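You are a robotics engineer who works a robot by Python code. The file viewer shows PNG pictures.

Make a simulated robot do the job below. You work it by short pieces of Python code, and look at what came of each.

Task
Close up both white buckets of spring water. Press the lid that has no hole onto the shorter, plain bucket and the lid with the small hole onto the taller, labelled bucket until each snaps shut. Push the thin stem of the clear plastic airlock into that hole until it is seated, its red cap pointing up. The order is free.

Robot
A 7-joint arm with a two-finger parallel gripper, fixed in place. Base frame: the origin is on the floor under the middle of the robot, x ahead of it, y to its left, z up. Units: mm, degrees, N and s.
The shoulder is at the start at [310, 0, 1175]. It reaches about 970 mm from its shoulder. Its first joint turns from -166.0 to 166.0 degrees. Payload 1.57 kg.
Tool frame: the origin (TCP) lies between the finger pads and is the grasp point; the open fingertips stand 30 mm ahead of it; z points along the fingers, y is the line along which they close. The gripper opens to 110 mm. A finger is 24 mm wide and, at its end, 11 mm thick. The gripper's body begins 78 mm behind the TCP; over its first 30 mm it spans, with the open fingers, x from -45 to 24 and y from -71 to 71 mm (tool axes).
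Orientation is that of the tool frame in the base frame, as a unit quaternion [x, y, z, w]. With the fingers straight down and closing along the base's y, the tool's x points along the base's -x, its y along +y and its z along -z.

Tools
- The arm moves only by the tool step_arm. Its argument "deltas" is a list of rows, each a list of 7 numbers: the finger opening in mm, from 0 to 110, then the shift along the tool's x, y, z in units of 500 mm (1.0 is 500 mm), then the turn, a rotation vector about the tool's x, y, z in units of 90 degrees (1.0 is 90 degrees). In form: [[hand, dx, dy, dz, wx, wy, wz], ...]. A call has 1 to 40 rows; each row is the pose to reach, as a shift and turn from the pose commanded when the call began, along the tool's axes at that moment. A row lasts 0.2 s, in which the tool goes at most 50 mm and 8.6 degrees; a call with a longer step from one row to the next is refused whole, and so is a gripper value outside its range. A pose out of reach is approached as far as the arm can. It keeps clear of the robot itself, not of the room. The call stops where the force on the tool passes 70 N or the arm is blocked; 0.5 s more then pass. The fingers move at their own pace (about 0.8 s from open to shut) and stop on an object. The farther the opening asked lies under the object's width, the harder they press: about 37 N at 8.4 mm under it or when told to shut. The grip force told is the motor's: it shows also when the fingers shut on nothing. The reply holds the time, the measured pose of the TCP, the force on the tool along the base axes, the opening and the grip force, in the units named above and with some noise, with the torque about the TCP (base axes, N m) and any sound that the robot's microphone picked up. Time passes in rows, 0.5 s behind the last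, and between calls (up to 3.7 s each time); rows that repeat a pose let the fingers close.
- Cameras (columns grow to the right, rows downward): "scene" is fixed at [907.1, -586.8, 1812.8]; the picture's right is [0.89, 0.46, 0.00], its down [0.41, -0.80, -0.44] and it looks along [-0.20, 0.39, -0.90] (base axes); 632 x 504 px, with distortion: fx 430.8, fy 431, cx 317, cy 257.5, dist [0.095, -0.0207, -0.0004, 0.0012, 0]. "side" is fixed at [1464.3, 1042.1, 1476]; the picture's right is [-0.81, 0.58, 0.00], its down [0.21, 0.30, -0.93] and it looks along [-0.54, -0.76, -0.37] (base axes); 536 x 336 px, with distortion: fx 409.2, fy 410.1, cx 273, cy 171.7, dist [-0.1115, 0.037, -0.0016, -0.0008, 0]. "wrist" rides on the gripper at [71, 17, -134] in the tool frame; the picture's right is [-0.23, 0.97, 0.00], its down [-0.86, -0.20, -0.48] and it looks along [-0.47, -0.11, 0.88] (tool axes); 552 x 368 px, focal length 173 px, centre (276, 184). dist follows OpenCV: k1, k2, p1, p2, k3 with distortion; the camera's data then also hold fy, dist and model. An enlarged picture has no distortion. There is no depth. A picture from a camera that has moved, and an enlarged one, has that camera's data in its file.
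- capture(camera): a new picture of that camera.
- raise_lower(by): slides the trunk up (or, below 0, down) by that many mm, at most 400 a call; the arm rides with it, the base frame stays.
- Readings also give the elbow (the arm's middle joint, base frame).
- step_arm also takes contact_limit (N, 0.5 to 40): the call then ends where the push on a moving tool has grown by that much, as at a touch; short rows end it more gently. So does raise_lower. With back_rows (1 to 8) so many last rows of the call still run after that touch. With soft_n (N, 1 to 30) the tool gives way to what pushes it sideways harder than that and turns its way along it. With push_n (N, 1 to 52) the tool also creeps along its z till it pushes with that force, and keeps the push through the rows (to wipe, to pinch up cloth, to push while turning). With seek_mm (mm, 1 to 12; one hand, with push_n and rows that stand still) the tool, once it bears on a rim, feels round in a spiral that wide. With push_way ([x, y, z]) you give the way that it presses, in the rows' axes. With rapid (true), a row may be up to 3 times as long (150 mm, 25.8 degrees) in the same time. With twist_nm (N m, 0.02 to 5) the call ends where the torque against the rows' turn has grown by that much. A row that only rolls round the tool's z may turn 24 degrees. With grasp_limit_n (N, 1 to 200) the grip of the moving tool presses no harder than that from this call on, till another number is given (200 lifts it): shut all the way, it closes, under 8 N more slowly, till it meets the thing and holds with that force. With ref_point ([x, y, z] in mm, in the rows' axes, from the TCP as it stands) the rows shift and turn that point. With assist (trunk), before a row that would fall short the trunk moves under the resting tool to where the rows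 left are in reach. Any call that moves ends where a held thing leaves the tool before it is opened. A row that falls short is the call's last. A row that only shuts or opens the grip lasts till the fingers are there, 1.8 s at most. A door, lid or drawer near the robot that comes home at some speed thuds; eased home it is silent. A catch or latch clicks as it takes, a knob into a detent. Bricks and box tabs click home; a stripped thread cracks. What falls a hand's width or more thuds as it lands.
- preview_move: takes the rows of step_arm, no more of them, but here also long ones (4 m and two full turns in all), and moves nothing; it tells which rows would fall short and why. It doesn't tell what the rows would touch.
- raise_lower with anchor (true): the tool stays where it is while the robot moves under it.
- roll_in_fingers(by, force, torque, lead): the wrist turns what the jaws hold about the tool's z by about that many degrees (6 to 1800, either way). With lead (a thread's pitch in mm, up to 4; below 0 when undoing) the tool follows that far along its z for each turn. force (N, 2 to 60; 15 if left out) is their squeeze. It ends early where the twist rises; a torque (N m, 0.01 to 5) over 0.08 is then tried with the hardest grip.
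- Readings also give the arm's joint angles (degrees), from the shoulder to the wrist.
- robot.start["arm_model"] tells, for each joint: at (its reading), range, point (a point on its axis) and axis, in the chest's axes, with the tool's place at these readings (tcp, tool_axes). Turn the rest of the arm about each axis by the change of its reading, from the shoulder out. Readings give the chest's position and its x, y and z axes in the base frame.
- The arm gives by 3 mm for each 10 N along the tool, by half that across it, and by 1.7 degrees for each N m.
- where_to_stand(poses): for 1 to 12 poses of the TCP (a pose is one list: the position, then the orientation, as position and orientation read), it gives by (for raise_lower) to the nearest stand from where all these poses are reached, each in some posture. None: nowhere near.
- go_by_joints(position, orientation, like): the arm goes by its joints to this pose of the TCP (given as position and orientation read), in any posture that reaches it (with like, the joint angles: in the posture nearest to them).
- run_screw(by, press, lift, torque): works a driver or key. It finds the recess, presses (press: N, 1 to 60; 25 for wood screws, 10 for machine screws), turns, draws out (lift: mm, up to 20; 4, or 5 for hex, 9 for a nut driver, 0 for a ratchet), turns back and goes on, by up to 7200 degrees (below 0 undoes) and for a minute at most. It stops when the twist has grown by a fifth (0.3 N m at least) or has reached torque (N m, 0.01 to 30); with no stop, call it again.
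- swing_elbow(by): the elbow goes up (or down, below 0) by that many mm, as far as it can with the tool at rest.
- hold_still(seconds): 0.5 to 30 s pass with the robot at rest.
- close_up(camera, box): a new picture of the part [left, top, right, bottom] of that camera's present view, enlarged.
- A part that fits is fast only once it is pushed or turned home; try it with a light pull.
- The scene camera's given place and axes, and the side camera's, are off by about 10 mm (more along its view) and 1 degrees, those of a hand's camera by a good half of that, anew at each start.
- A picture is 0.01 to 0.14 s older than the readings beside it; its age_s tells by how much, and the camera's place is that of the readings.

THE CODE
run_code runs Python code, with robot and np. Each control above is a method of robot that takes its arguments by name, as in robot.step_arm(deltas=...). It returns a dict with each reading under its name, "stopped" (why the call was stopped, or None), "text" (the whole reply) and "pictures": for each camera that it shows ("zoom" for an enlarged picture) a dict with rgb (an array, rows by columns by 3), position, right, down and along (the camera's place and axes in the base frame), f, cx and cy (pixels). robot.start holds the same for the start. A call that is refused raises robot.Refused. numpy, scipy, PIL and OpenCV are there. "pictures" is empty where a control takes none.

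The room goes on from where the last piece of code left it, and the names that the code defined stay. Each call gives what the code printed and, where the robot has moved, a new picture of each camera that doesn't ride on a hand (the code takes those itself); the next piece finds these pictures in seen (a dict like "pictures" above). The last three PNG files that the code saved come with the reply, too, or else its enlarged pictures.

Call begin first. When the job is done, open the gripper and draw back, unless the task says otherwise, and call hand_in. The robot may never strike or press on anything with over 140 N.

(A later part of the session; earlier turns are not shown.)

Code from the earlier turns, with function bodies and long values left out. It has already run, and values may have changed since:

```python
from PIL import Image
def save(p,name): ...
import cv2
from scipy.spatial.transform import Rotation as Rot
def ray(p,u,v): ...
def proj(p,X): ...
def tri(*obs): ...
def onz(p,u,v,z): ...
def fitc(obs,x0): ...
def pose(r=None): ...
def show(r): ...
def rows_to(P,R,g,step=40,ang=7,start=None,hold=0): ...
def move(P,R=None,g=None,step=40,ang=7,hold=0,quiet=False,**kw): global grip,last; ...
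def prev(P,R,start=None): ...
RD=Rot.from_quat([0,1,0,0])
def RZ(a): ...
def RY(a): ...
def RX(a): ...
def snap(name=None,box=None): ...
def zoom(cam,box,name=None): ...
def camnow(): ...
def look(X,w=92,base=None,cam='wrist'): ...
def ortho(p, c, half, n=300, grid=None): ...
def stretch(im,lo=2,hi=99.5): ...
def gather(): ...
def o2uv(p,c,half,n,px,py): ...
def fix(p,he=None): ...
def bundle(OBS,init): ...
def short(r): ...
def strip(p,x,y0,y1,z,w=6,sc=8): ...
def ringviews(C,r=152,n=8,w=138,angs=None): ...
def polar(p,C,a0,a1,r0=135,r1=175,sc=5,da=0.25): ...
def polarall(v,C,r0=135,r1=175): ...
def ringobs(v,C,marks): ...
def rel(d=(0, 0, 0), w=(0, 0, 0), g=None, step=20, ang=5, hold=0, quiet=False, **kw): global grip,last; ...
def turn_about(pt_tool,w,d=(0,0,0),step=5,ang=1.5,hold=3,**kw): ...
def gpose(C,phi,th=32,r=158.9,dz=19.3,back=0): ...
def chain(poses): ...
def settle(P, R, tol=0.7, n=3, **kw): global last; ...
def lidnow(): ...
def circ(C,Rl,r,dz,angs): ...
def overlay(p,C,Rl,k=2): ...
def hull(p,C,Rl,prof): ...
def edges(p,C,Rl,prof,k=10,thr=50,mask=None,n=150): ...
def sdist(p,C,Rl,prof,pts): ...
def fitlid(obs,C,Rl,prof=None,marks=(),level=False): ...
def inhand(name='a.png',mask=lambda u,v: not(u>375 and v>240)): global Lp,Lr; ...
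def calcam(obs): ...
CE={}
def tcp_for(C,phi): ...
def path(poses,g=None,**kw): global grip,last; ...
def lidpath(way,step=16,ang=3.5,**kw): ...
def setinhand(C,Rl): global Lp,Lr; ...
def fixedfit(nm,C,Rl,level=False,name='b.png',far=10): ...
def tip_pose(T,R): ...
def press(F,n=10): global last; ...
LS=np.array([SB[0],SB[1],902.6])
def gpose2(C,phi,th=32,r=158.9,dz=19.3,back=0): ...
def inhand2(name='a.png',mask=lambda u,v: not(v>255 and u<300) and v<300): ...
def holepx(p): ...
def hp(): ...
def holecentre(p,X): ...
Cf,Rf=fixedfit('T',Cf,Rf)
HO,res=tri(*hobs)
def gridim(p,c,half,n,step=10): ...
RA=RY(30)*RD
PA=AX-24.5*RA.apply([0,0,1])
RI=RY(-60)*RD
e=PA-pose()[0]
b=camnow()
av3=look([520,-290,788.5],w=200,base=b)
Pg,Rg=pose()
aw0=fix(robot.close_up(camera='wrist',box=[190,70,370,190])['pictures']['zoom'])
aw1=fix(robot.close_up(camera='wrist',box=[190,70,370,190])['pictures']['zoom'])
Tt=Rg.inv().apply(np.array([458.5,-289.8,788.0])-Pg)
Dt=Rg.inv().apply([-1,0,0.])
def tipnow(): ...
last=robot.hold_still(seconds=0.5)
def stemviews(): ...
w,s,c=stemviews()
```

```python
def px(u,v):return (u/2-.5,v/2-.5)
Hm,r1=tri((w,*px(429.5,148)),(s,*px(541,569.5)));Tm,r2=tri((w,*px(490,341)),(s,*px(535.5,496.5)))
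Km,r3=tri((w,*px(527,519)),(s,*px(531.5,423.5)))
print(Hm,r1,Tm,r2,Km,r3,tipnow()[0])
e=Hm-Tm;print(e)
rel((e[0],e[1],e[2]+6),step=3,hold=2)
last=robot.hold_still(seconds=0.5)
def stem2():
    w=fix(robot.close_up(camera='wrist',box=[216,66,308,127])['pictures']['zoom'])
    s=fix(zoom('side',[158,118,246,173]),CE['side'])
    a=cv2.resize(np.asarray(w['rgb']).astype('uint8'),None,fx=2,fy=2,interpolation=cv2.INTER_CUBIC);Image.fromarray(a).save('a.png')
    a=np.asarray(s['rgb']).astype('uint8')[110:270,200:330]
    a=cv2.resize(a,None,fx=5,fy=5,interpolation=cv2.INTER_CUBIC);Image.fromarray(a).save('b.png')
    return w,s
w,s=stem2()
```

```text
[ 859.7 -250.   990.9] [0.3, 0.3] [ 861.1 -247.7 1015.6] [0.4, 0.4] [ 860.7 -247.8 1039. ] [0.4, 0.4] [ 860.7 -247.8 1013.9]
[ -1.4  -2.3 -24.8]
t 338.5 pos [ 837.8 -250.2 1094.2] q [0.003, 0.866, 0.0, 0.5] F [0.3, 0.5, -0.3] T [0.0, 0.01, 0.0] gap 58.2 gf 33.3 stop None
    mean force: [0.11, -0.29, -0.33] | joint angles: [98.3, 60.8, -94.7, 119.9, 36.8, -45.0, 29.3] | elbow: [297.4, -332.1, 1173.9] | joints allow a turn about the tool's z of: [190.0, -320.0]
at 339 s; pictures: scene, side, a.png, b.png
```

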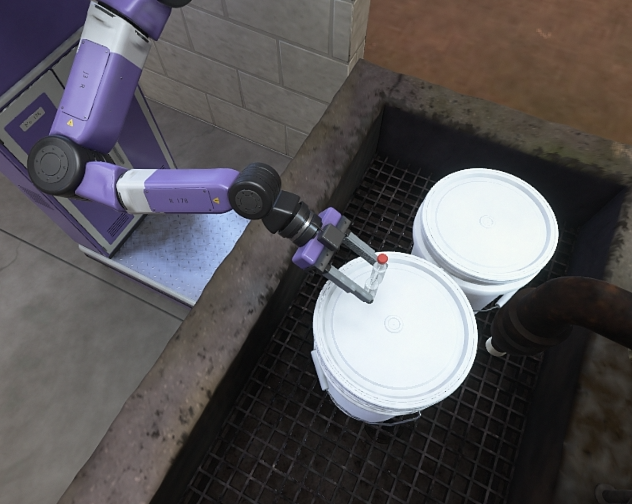

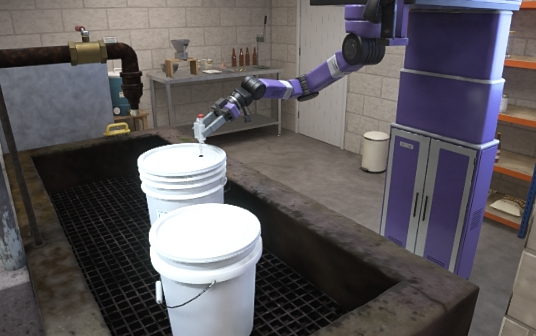

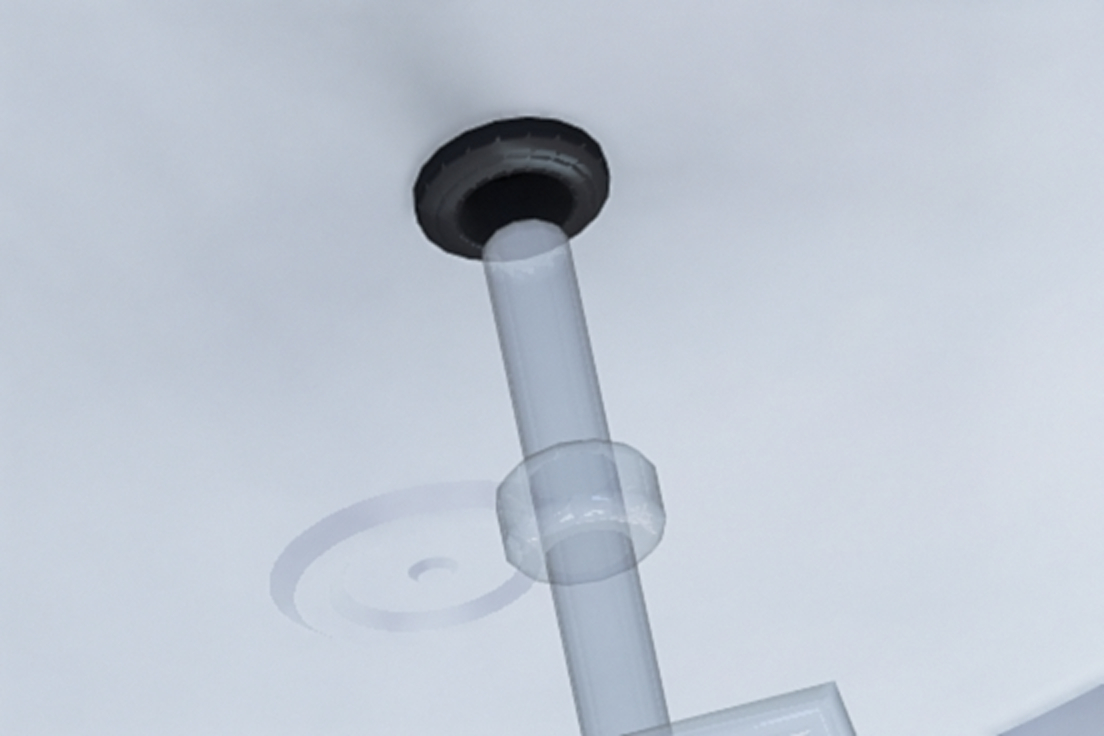

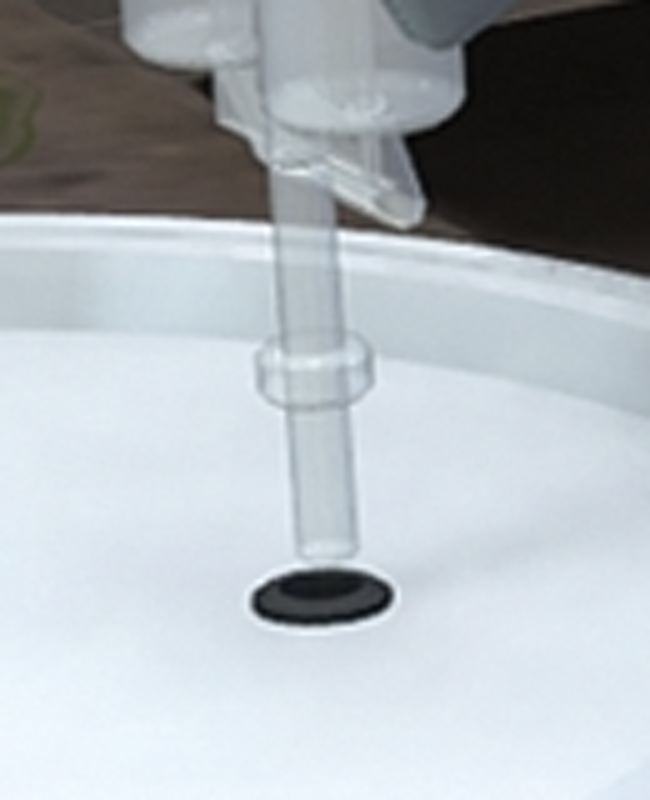

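```python
rel((0.9,-0.3,-1.5),step=1,hold=2)
rel((0,0,-14),step=0.8,contact_limit=4)
last=robot.hold_still(seconds=0.6);show(last);print(tipnow())
w,s=stem2()
```

```text
t 339.9 pos [ 838.3 -250.7 1092.7] q [0.003, 0.866, 0.0, 0.5] F [-0.2, -0.2, -0.7] T [-0.01, 0.0, 0.01] gap 58.2 gf 32.9 stop None
    mean force: [0.35, 0.4, -0.25] | joint angles: [98.3, 60.7, -94.8, 119.7, 36.8, -44.8, 29.1] | elbow: [299.9, -334.0, 1171.0] | joints allow a turn about the tool's z of: [190.0, -320.0]
t 344.0 pos [ 837.4 -250.  1078.4] q [0.002, 0.866, 0.0, 0.5] F [-0.3, -0.4, 0.2] T [0.0, 0.0, -0.02] gap 58.2 gf 33.1 stop None
    joint angles: [98.7, 59.3, -96.0, 118.8, 35.5, -43.8, 28.4] | elbow: [298.6, -329.0, 1165.9] | joints allow a turn about the tool's z of: [190.0, -320.0]
t 344.6 pos [ 837.3 -250.1 1078.4] q [0.002, 0.866, 0.0, 0.5] F [-0.2, 0.1, -0.2] T [-0.04, -0.03, -0.01] gap 58.2 gf 34.0 stop None
    mean force: [0.43, -0.08, -0.13] | joint angles: [98.7, 59.3, -96.0, 118.8, 35.5, -43.7, 28.4] | elbow: [297.4, -328.2, 1164.0]
(array([ 858.6, -249.8,  979. ]), array([ 0.,  0., -1.]))
at 345 s; pictures: scene, side, a.png, b.png
```

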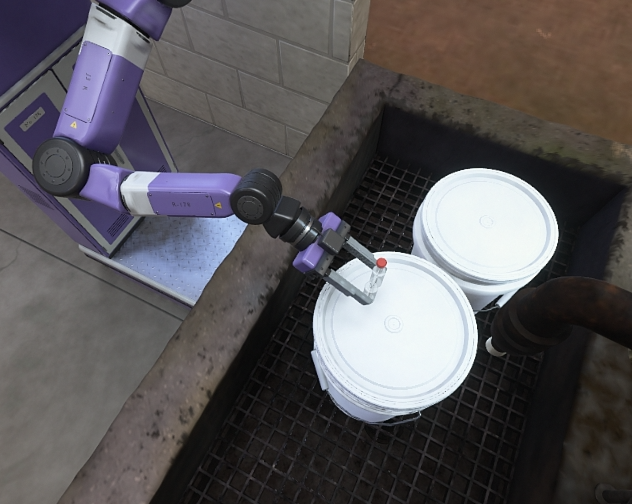

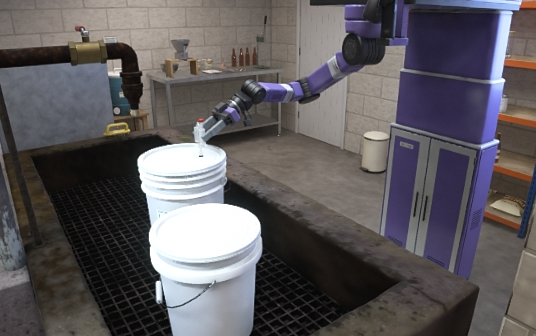

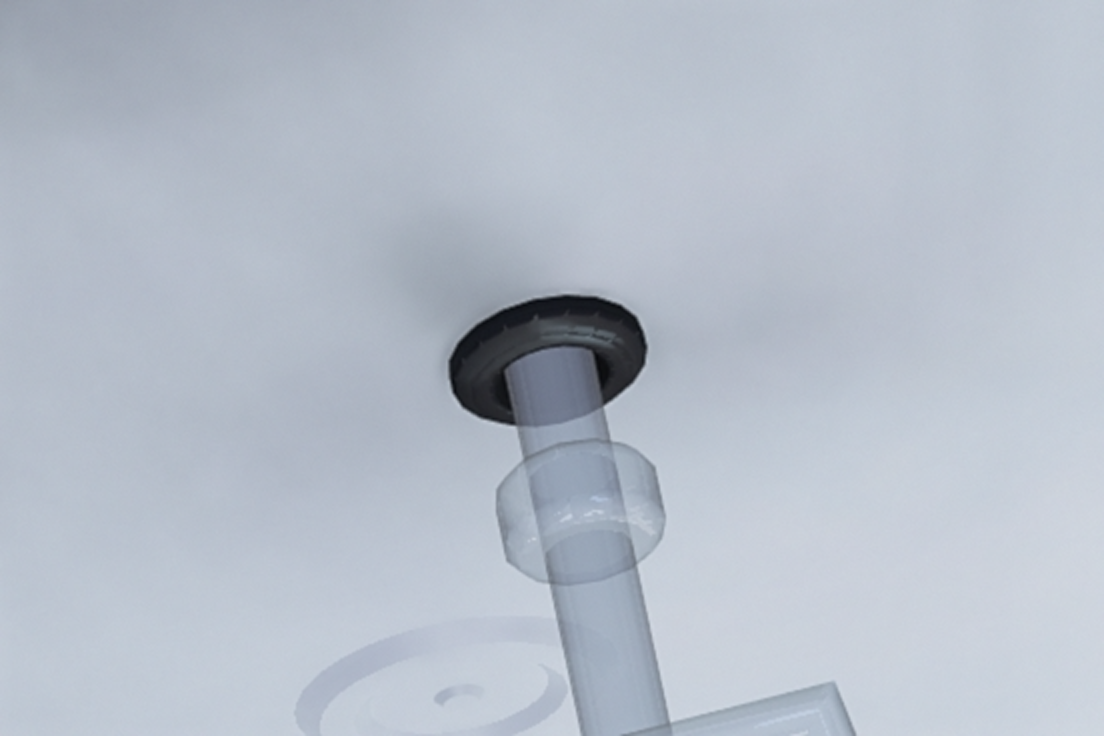

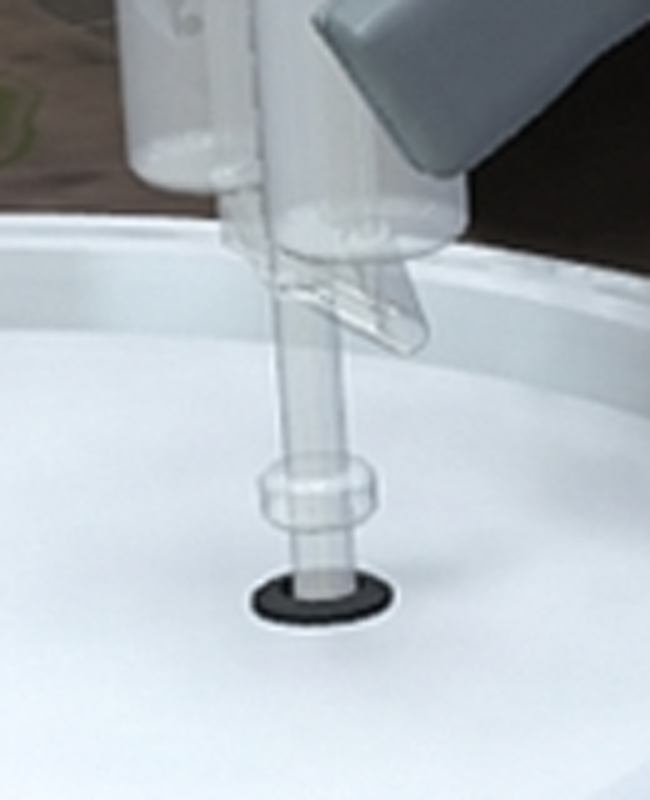

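```python
rel((0,0,-14),step=0.8,contact_limit=4)
heard='heard' in last['text']
print(tipnow())
for F in (8,13,18):
    if heard:break
    press(F,8);print(tipnow());heard='heard' in last['text']
w,s=stem2()
```

```text
t 348.6 pos [ 838.1 -250.5 1067.8] q [0.002, 0.865, -0.002, 0.501] F [0.3, -0.2, 0.6] T [-0.04, 0.0, -0.01] gap 58.2 gf 33.2 stop stopped in row 18: the force on the tool changed by as much as was asked; the commanded pose now lies on the row's line, as far along as the tool got
    joint angles: [99.0, 58.2, -96.9, 118.0, 34.4, -42.9, 27.7] | elbow: [296.6, -325.5, 1160.3] | joints allow a turn about the tool's z of: [190.0, -320.0] | heard: snap | stopped in row 18: the force on the tool changed by as much as was asked; the commanded pose now lies on the row's line, as far along as the tool got
(array([ 859.7, -250.6,  968.5]), array([ 0., -0., -1.]))
at 349 s; pictures: scene, side, a.png, b.png
```

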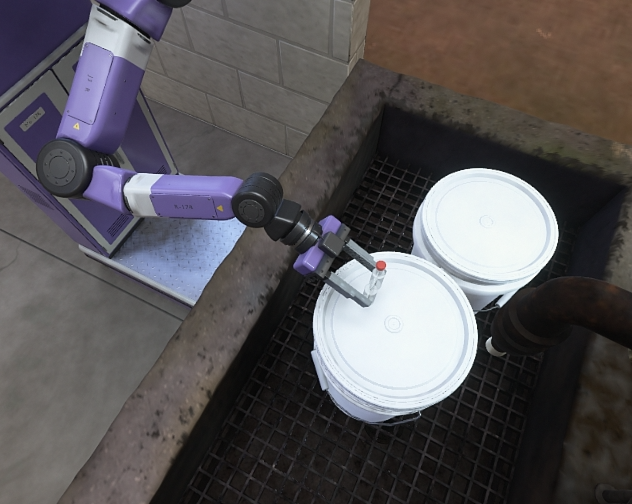

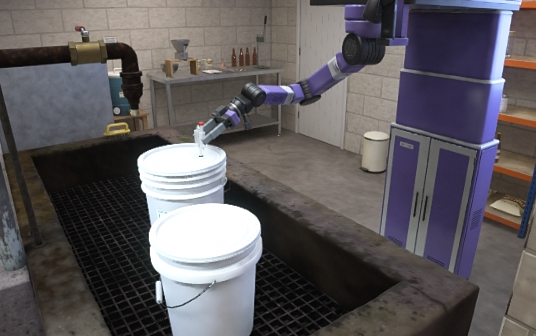

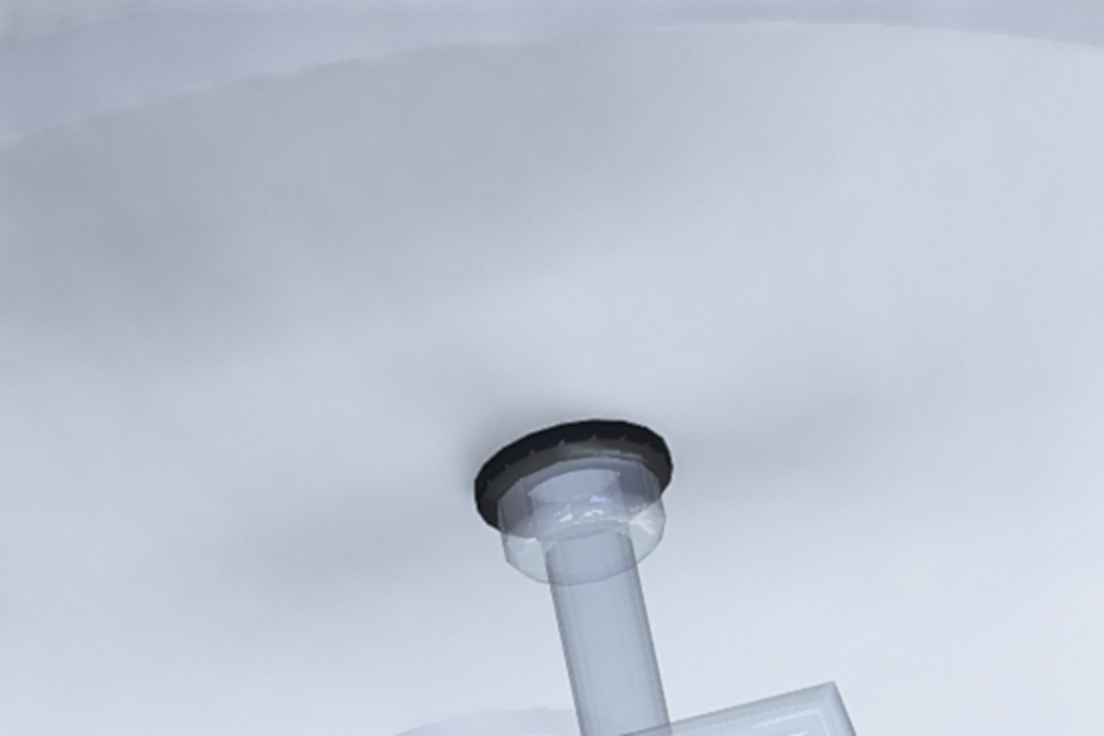

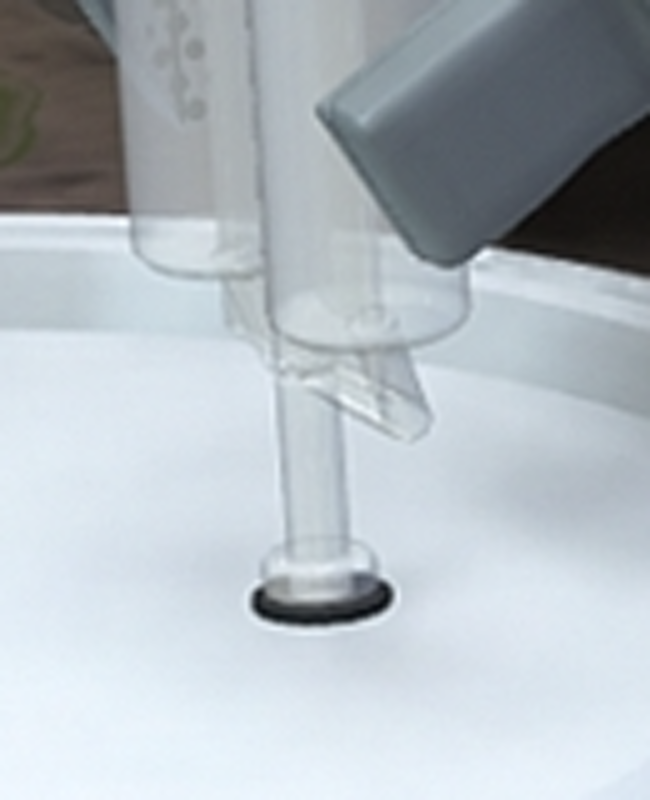

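```python
for i in range(6):
    rel((0,0,0.35),step=1,hold=5,quiet=True);print(pose()[0],last['mean force'],'heard' in last['text'])
    if last['mean force'][2]<-2: break
press(10,12);print(tipnow())
for i in range(6):
    rel((0,0,0.5),step=1,hold=4,quiet=True);print(pose()[0],last['mean force'],'heard' in last['text'])
    if last['mean force'][2]<3: break
w,s=stem2()
```

```text
[ 838.1 -250.5 1067.8] [0.25, -0.6, 1.23] False
[ 838.2 -250.4 1067.8] [-0.44, -0.66, -2.29] False
t 353.8 pos [ 838.  -250.5 1067.7] q [0.002, 0.865, -0.002, 0.502] F [0.2, -1.6, 10.0] T [0.05, 0.1, -0.04] gap 58.2 gf 33.1 stop None
    mean force: [0.15, -1.0, 9.74] | joint angles: [99.1, 58.0, -97.0, 117.9, 34.4, -42.7, 27.5] | elbow: [297.0, -322.6, 1157.7] | joints allow a turn about the tool's z of: [190.0, -320.0]
(array([ 859.8, -250.6,  968.4]), array([ 0., -0., -1.]))
[ 838.  -250.5 1067.7] [0.26, -0.8, 7.35] False
[ 838.  -250.5 1067.7] [0.08, -0.82, 7.81] False
[ 838.  -250.4 1067.7] [-0.03, -0.46, 5.67] False
[ 838.  -250.4 1067.7] [0.09, -0.67, 5.16] False
[ 838.1 -250.5 1067.7] [-1.06, 0.12, 4.02] False
[ 838.1 -250.5 1067.7] [-0.53, -0.46, 2.83] False
at 360 s; pictures: scene, side, a.png, b.png
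```

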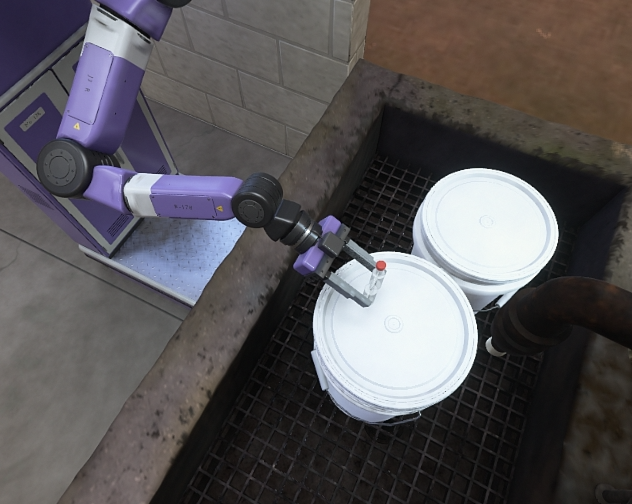

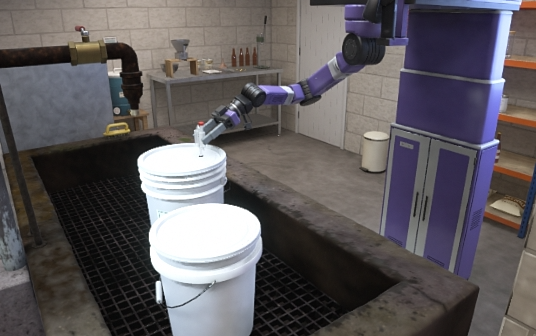

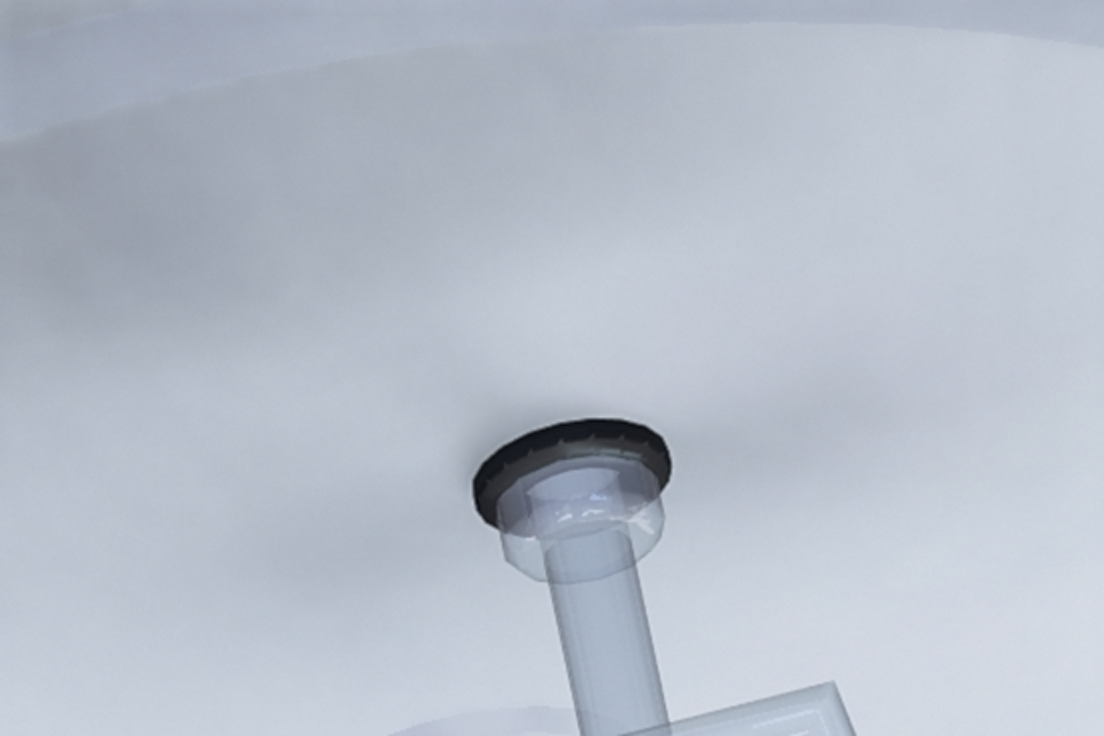

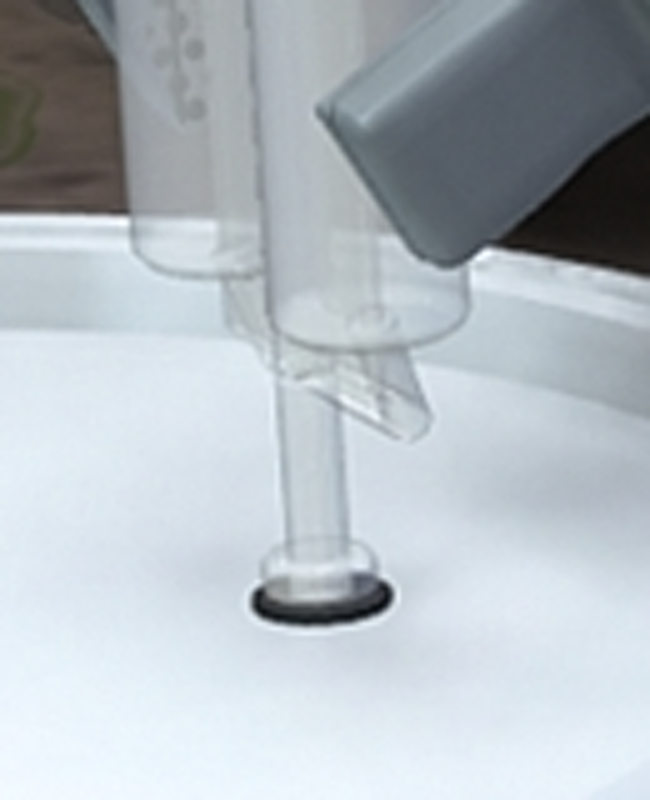

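```python
rel(g=66,hold=3)
rel(g=110,hold=3,quiet=True)
Rn=pose()[1]
rel(-90*Rn.apply([0,0,1]),step=12)
move([620,-270,1130],RY(-25)*RD,step=25)
last=robot.hold_still(seconds=3);show(last)
Cf,Rf=fixedfit('T',Cf,Rf,name='x.png')
fixedfit('S',LS,Rot.identity(),name='x.png')
zoom('side',[90,105,330,300],'a.png');zoom('scene',[295,155,575,435],'b.png');save(camnow(),'c.png')
```

```text
t 362.0 pos [ 838.2 -248.7 1066.4] q [0.002, 0.865, -0.002, 0.502] F [-0.5, 0.0, 0.8] T [-0.01, -0.03, 0.04] gap 66.1 gf 0.0 stop None
    mean force: [-0.23, 0.01, 0.42] | joint angles: [99.2, 57.7, -97.1, 117.8, 34.2, -42.6, 27.4] | elbow: [298.6, -321.5, 1152.3] | joints allow a turn about the tool's z of: [190.0, -320.0]
t 365.5 pos [ 759.3 -250.2 1112. ] q [0.002, 0.865, -0.001, 0.502] F [0.9, 0.6, -0.5] T [-0.01, 0.02, 0.0] gap 110.0 gf 0.1 stop None
    joint angles: [111.7, 62.2, -98.6, 131.5, 39.8, -45.8, 26.9] | elbow: [222.7, -325.1, 1179.9] | joints allow a turn about the tool's z of: [190.0, -200.0]
t 367.4 pos [ 621.  -269.4 1129.4] q [-0.001, 0.976, -0.001, 0.216] F [-0.9, 0.4, 0.0] T [-0.02, 0.02, -0.02] gap 110.0 gf 0.0 stop None
    joint angles: [113.7, 89.1, -92.4, 136.5, 77.2, -66.2, 24.9] | elbow: [191.6, -366.0, 1357.5] | joints allow a turn about the tool's z of: [150.0, -200.0]
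t 370.4 pos [ 621.2 -269.4 1129.4] q [-0.001, 0.976, -0.001, 0.216] F [0.2, -0.9, 0.1] T [-0.01, 0.01, -0.04] gap 110.0 gf 0.0 stop None
    mean force: [0.21, 0.05, -0.04] | joint angles: [113.7, 89.1, -92.4, 136.4, 77.2, -66.2, 24.9] | elbow: [191.6, -366.0, 1357.5]
centre [ 922.2 -273.9  989.5] lean x,y deg [-0.23, -0.35] med res 0.17 n 133
centre [ 922.2 -273.9  989.5] lean x,y deg [-0.23, -0.35] med res 0.16 n 133
centre [1023.8   96.8  903.1] lean x,y deg [-1.27, -0.96] med res 0.28 n 126
centre [1024.9   99.   902.2] lean x,y deg [-0.59, -0.43] med res 0.17 n 122
at 370 s; pictures: scene, side, a.png, b.png, c.png
```

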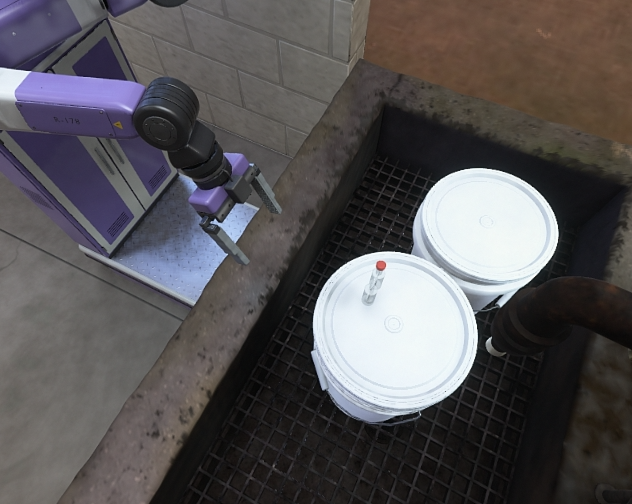

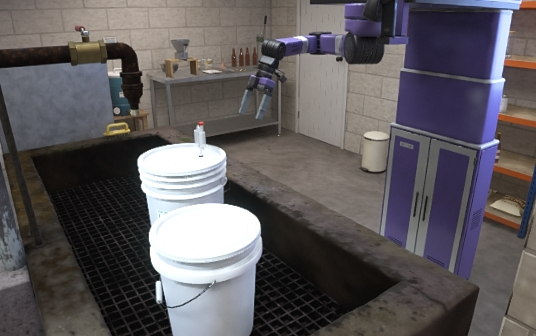

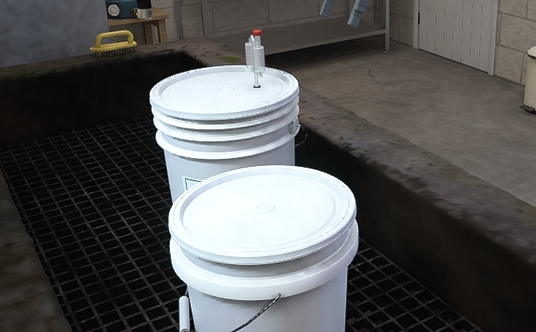

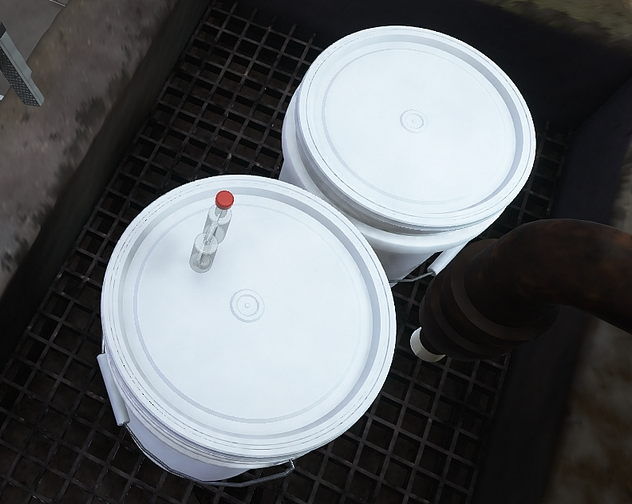

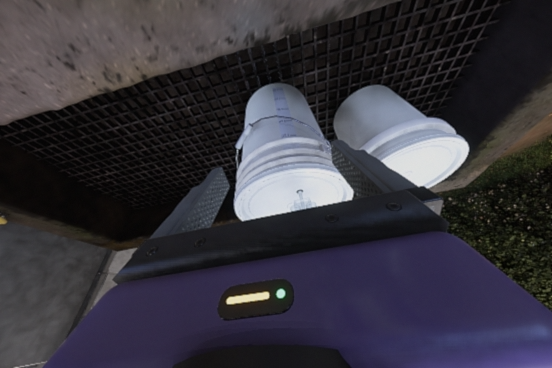

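```python
LS=np.array([1024.9,99.0,902.3])
P,R=gpose(LS,160,th=0,r=144.5,dz=31.5)
move([680,-60,1130],RZ(30)*RY(-10)*RD,g=38,quiet=True)
move([850,140,1060],R,quiet=True)
move(P+[0,0,25],R,step=20);settle(P+[0,0,25],R)
rel(P-pose()[0],step=2,contact_limit=3,hold=1);print(P)
rel(g=27,hold=2)
rel(g=0,hold=4)
for i in range(10):
    rel((0,0,0.8),step=1,hold=4,quiet=True);print(pose()[0],last['mean force'],last['wrist_torque'],last['finger_gap'],'heard' in last['text'])
    if last['mean force'][2]<-5.5: break
fixedfit('S',LS,Rot.identity(),name='b.png');
```

```text
t 376.1 pos [887.  150.4 960.2] q [-0.575, 0.818, -0.001, 0.002] F [0.2, 0.4, 0.1] T [0.04, -0.02, 0.0] gap 37.8 gf 0.0 stop None
    joint angles: [21.1, 81.8, -103.8, 75.9, 85.0, -74.6, -13.6] | elbow: [672.8, -100.8, 1293.8] | joints allow a turn about the tool's z of: [190.0, -150.0]
settled [888.6 148.5 959.1] err [ 0.5 -0.1 -0.3] [ 0.4 -0.3 -0. ]
t 385.1 pos [890.3 146.9 934.2] q [-0.574, 0.819, 0.004, 0.001] F [-0.5, -0.5, 0.6] T [0.0, 0.01, 0.0] gap 37.8 gf 0.1 stop None
    joint angles: [20.5, 79.3, -105.0, 72.8, 84.2, -72.4, -15.5] | elbow: [670.5, -96.2, 1284.2] | joints allow a turn about the tool's z of: [190.0, -150.0]
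[889.1 148.4 933.8]
t 386.1 pos [891.5 147.7 932.2] q [-0.57, 0.821, 0.003, 0.002] F [3.1, -0.8, 0.2] T [0.02, -0.08, -0.02] gap 27.3 gf 1.7 stop None
    mean force: [1.6, 0.12, -0.25] | joint angles: [20.4, 79.2, -104.9, 72.7, 84.0, -72.3, -15.0] | elbow: [669.8, -93.8, 1284.5] | joints allow a turn about the tool's z of: [190.0, -150.0]
t 387.5 pos [891.5 147.6 932.2] q [-0.572, 0.82, 0.001, 0.004] F [3.4, 0.0, 0.3] T [-0.07, -0.13, -0.11] gap 25.9 gf 37.6 stop None
    mean force: [3.73, -0.21, 0.35] | joint angles: [20.5, 79.3, -105.0, 73.1, 83.7, -72.1, -14.9] | elbow: [672.0, -99.2, 1283.7] | joints allow a turn about the tool's z of: [190.0, -150.0]
[891.5 147.6 932.2] [1.13, -1.61, -0.32] [-0.07, -0.24, -0.12] 25.9 False
[891.5 147.6 932.3] [1.96, -2.07, -2.63] [-0.05, -0.23, -0.16] 25.9 False
[891.4 147.7 932.3] [4.65, -0.51, -5.1] [-0.08, -0.22, -0.09] 25.9 False
[891.4 147.7 932.3] [3.02, -3.09, -4.9] [-0.11, -0.29, -0.08] 25.9 False
[891.4 147.7 932.3] [2.8, -1.37, -7.43] [-0.14, -0.26, -0.1] 25.9 False
centre [1024.1   96.6  903.1] lean x,y deg [-1.18, -1.02] med res 0.27 n 116
centre [1025.    98.3  902.4] lean x,y deg [-0.64, -0.63] med res 0.17 n 109
at 393 s; pictures: scene, side, b.png
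```

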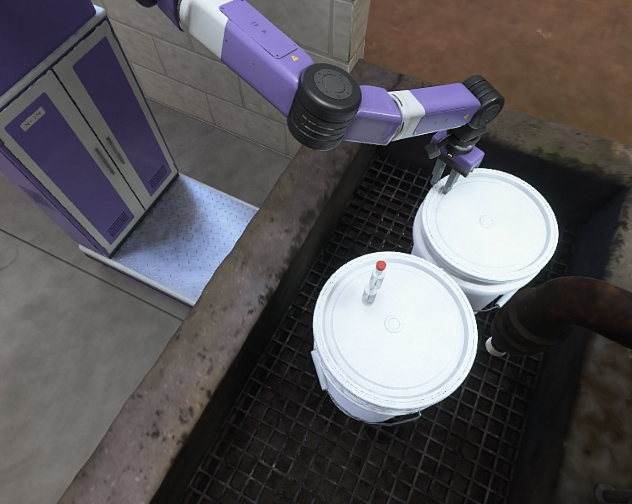

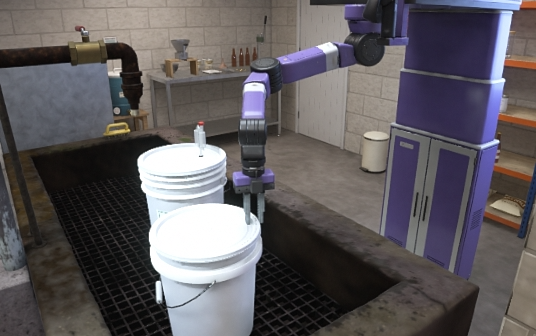

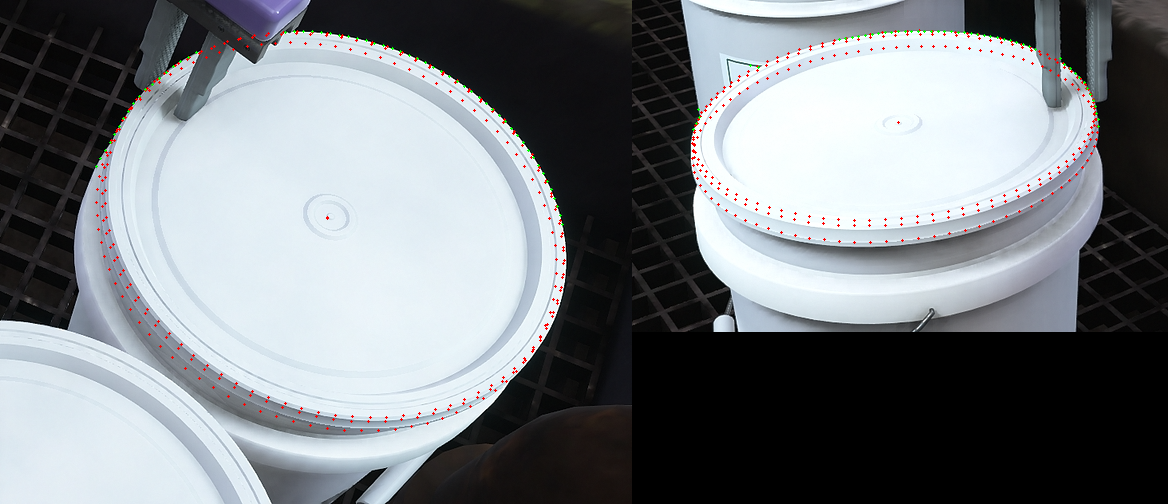

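```python
rel((0,0,-2.5),step=1,quiet=True)
rel(g=42,hold=3)
rel((0,0,110),step=15,quiet=True)
move([700,20,1120],RZ(30)*RD,g=110,quiet=True)
move([580,-200,1130],RD)
last=robot.hold_still(seconds=2);show(last)
fixedfit('T',Cf,Rf,name='x.png');fixedfit('S',LS,Rot.identity(),name='x.png')
zoom('side',[90,105,330,300],'a.png');zoom('scene',[295,155,575,435],'b.png');zoom('side',[156,108,246,164],'c.png');
```

```text
t 395.3 pos [889.6 146.8 934.9] q [-0.572, 0.82, -0.002, 0.004] F [-0.1, -0.4, -0.5] T [-0.02, 0.01, 0.03] gap 41.7 gf 0.1 stop None
    mean force: [0.28, 0.2, -0.13] | joint angles: [20.5, 79.3, -105.0, 73.3, 83.3, -72.4, -14.5] | elbow: [672.1, -95.5, 1279.9] | joints allow a turn about the tool's z of: [190.0, -150.0]
t 401.7 pos [ 580.3 -198.3 1130.4] q [0.002, 1.0, -0.001, 0.004] F [0.2, 0.2, -1.0] T [-0.01, 0.04, -0.01] gap 110.0 gf 0.1 stop None
    joint angles: [98.2, 98.7, -93.0, 137.8, 93.3, -81.4, 39.4] | elbow: [292.4, -379.7, 1424.1] | joints allow a turn about the tool's z of: [130.0, -210.0]
t 403.7 pos [ 580.5 -198.1 1130.4] q [0.003, 1.0, -0.003, 0.002] F [0.1, -0.2, 0.4] T [-0.01, 0.0, -0.01] gap 110.0 gf 0.0 stop None
    mean force: [0.08, 0.0, -0.08] | joint angles: [98.1, 98.8, -93.0, 137.8, 93.3, -81.5, 39.6] | elbow: [294.0, -381.4, 1424.8]
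centre [ 922.2 -273.9  989.5] lean x,y deg [-0.23, -0.35] med res 0.17 n 132
centre [ 922.2 -273.9  989.5] lean x,y deg [-0.23, -0.35] med res 0.17 n 133
centre [1024.    97.3  902.9] lean x,y deg [-1.14, -0.85] med res 0.25 n 125
centre [1024.9   99.   902.2] lean x,y deg [-0.59, -0.43] med res 0.17 n 122
at 404 s; pictures: scene, side, a.png, b.png, c.png
```

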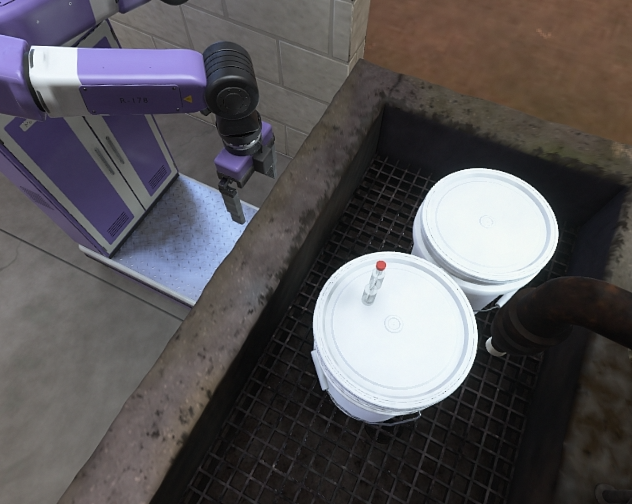

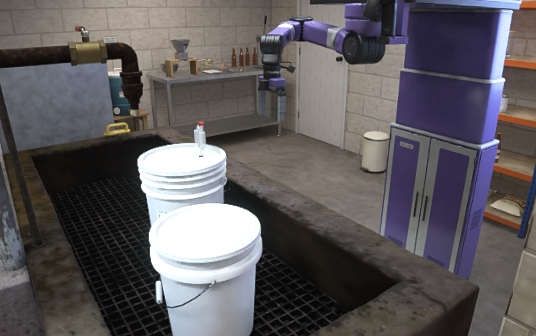

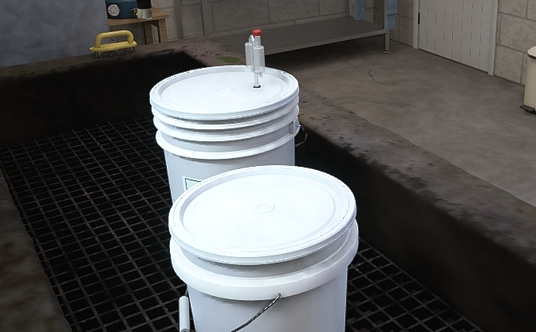

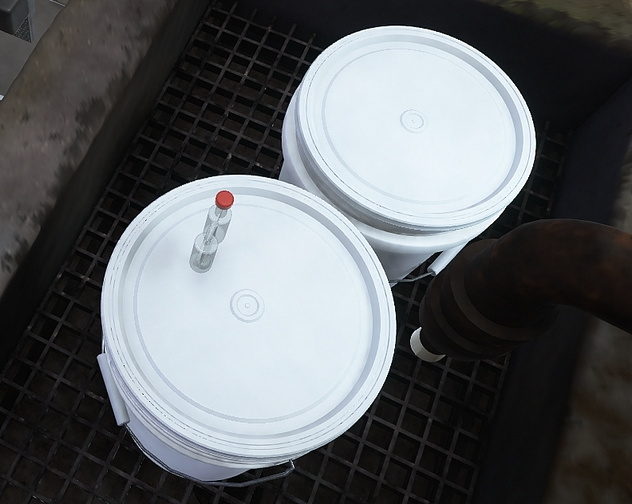

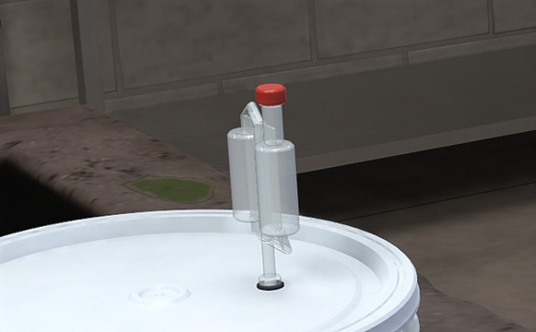

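Request:
hand_in()

```text
Handed in.
```

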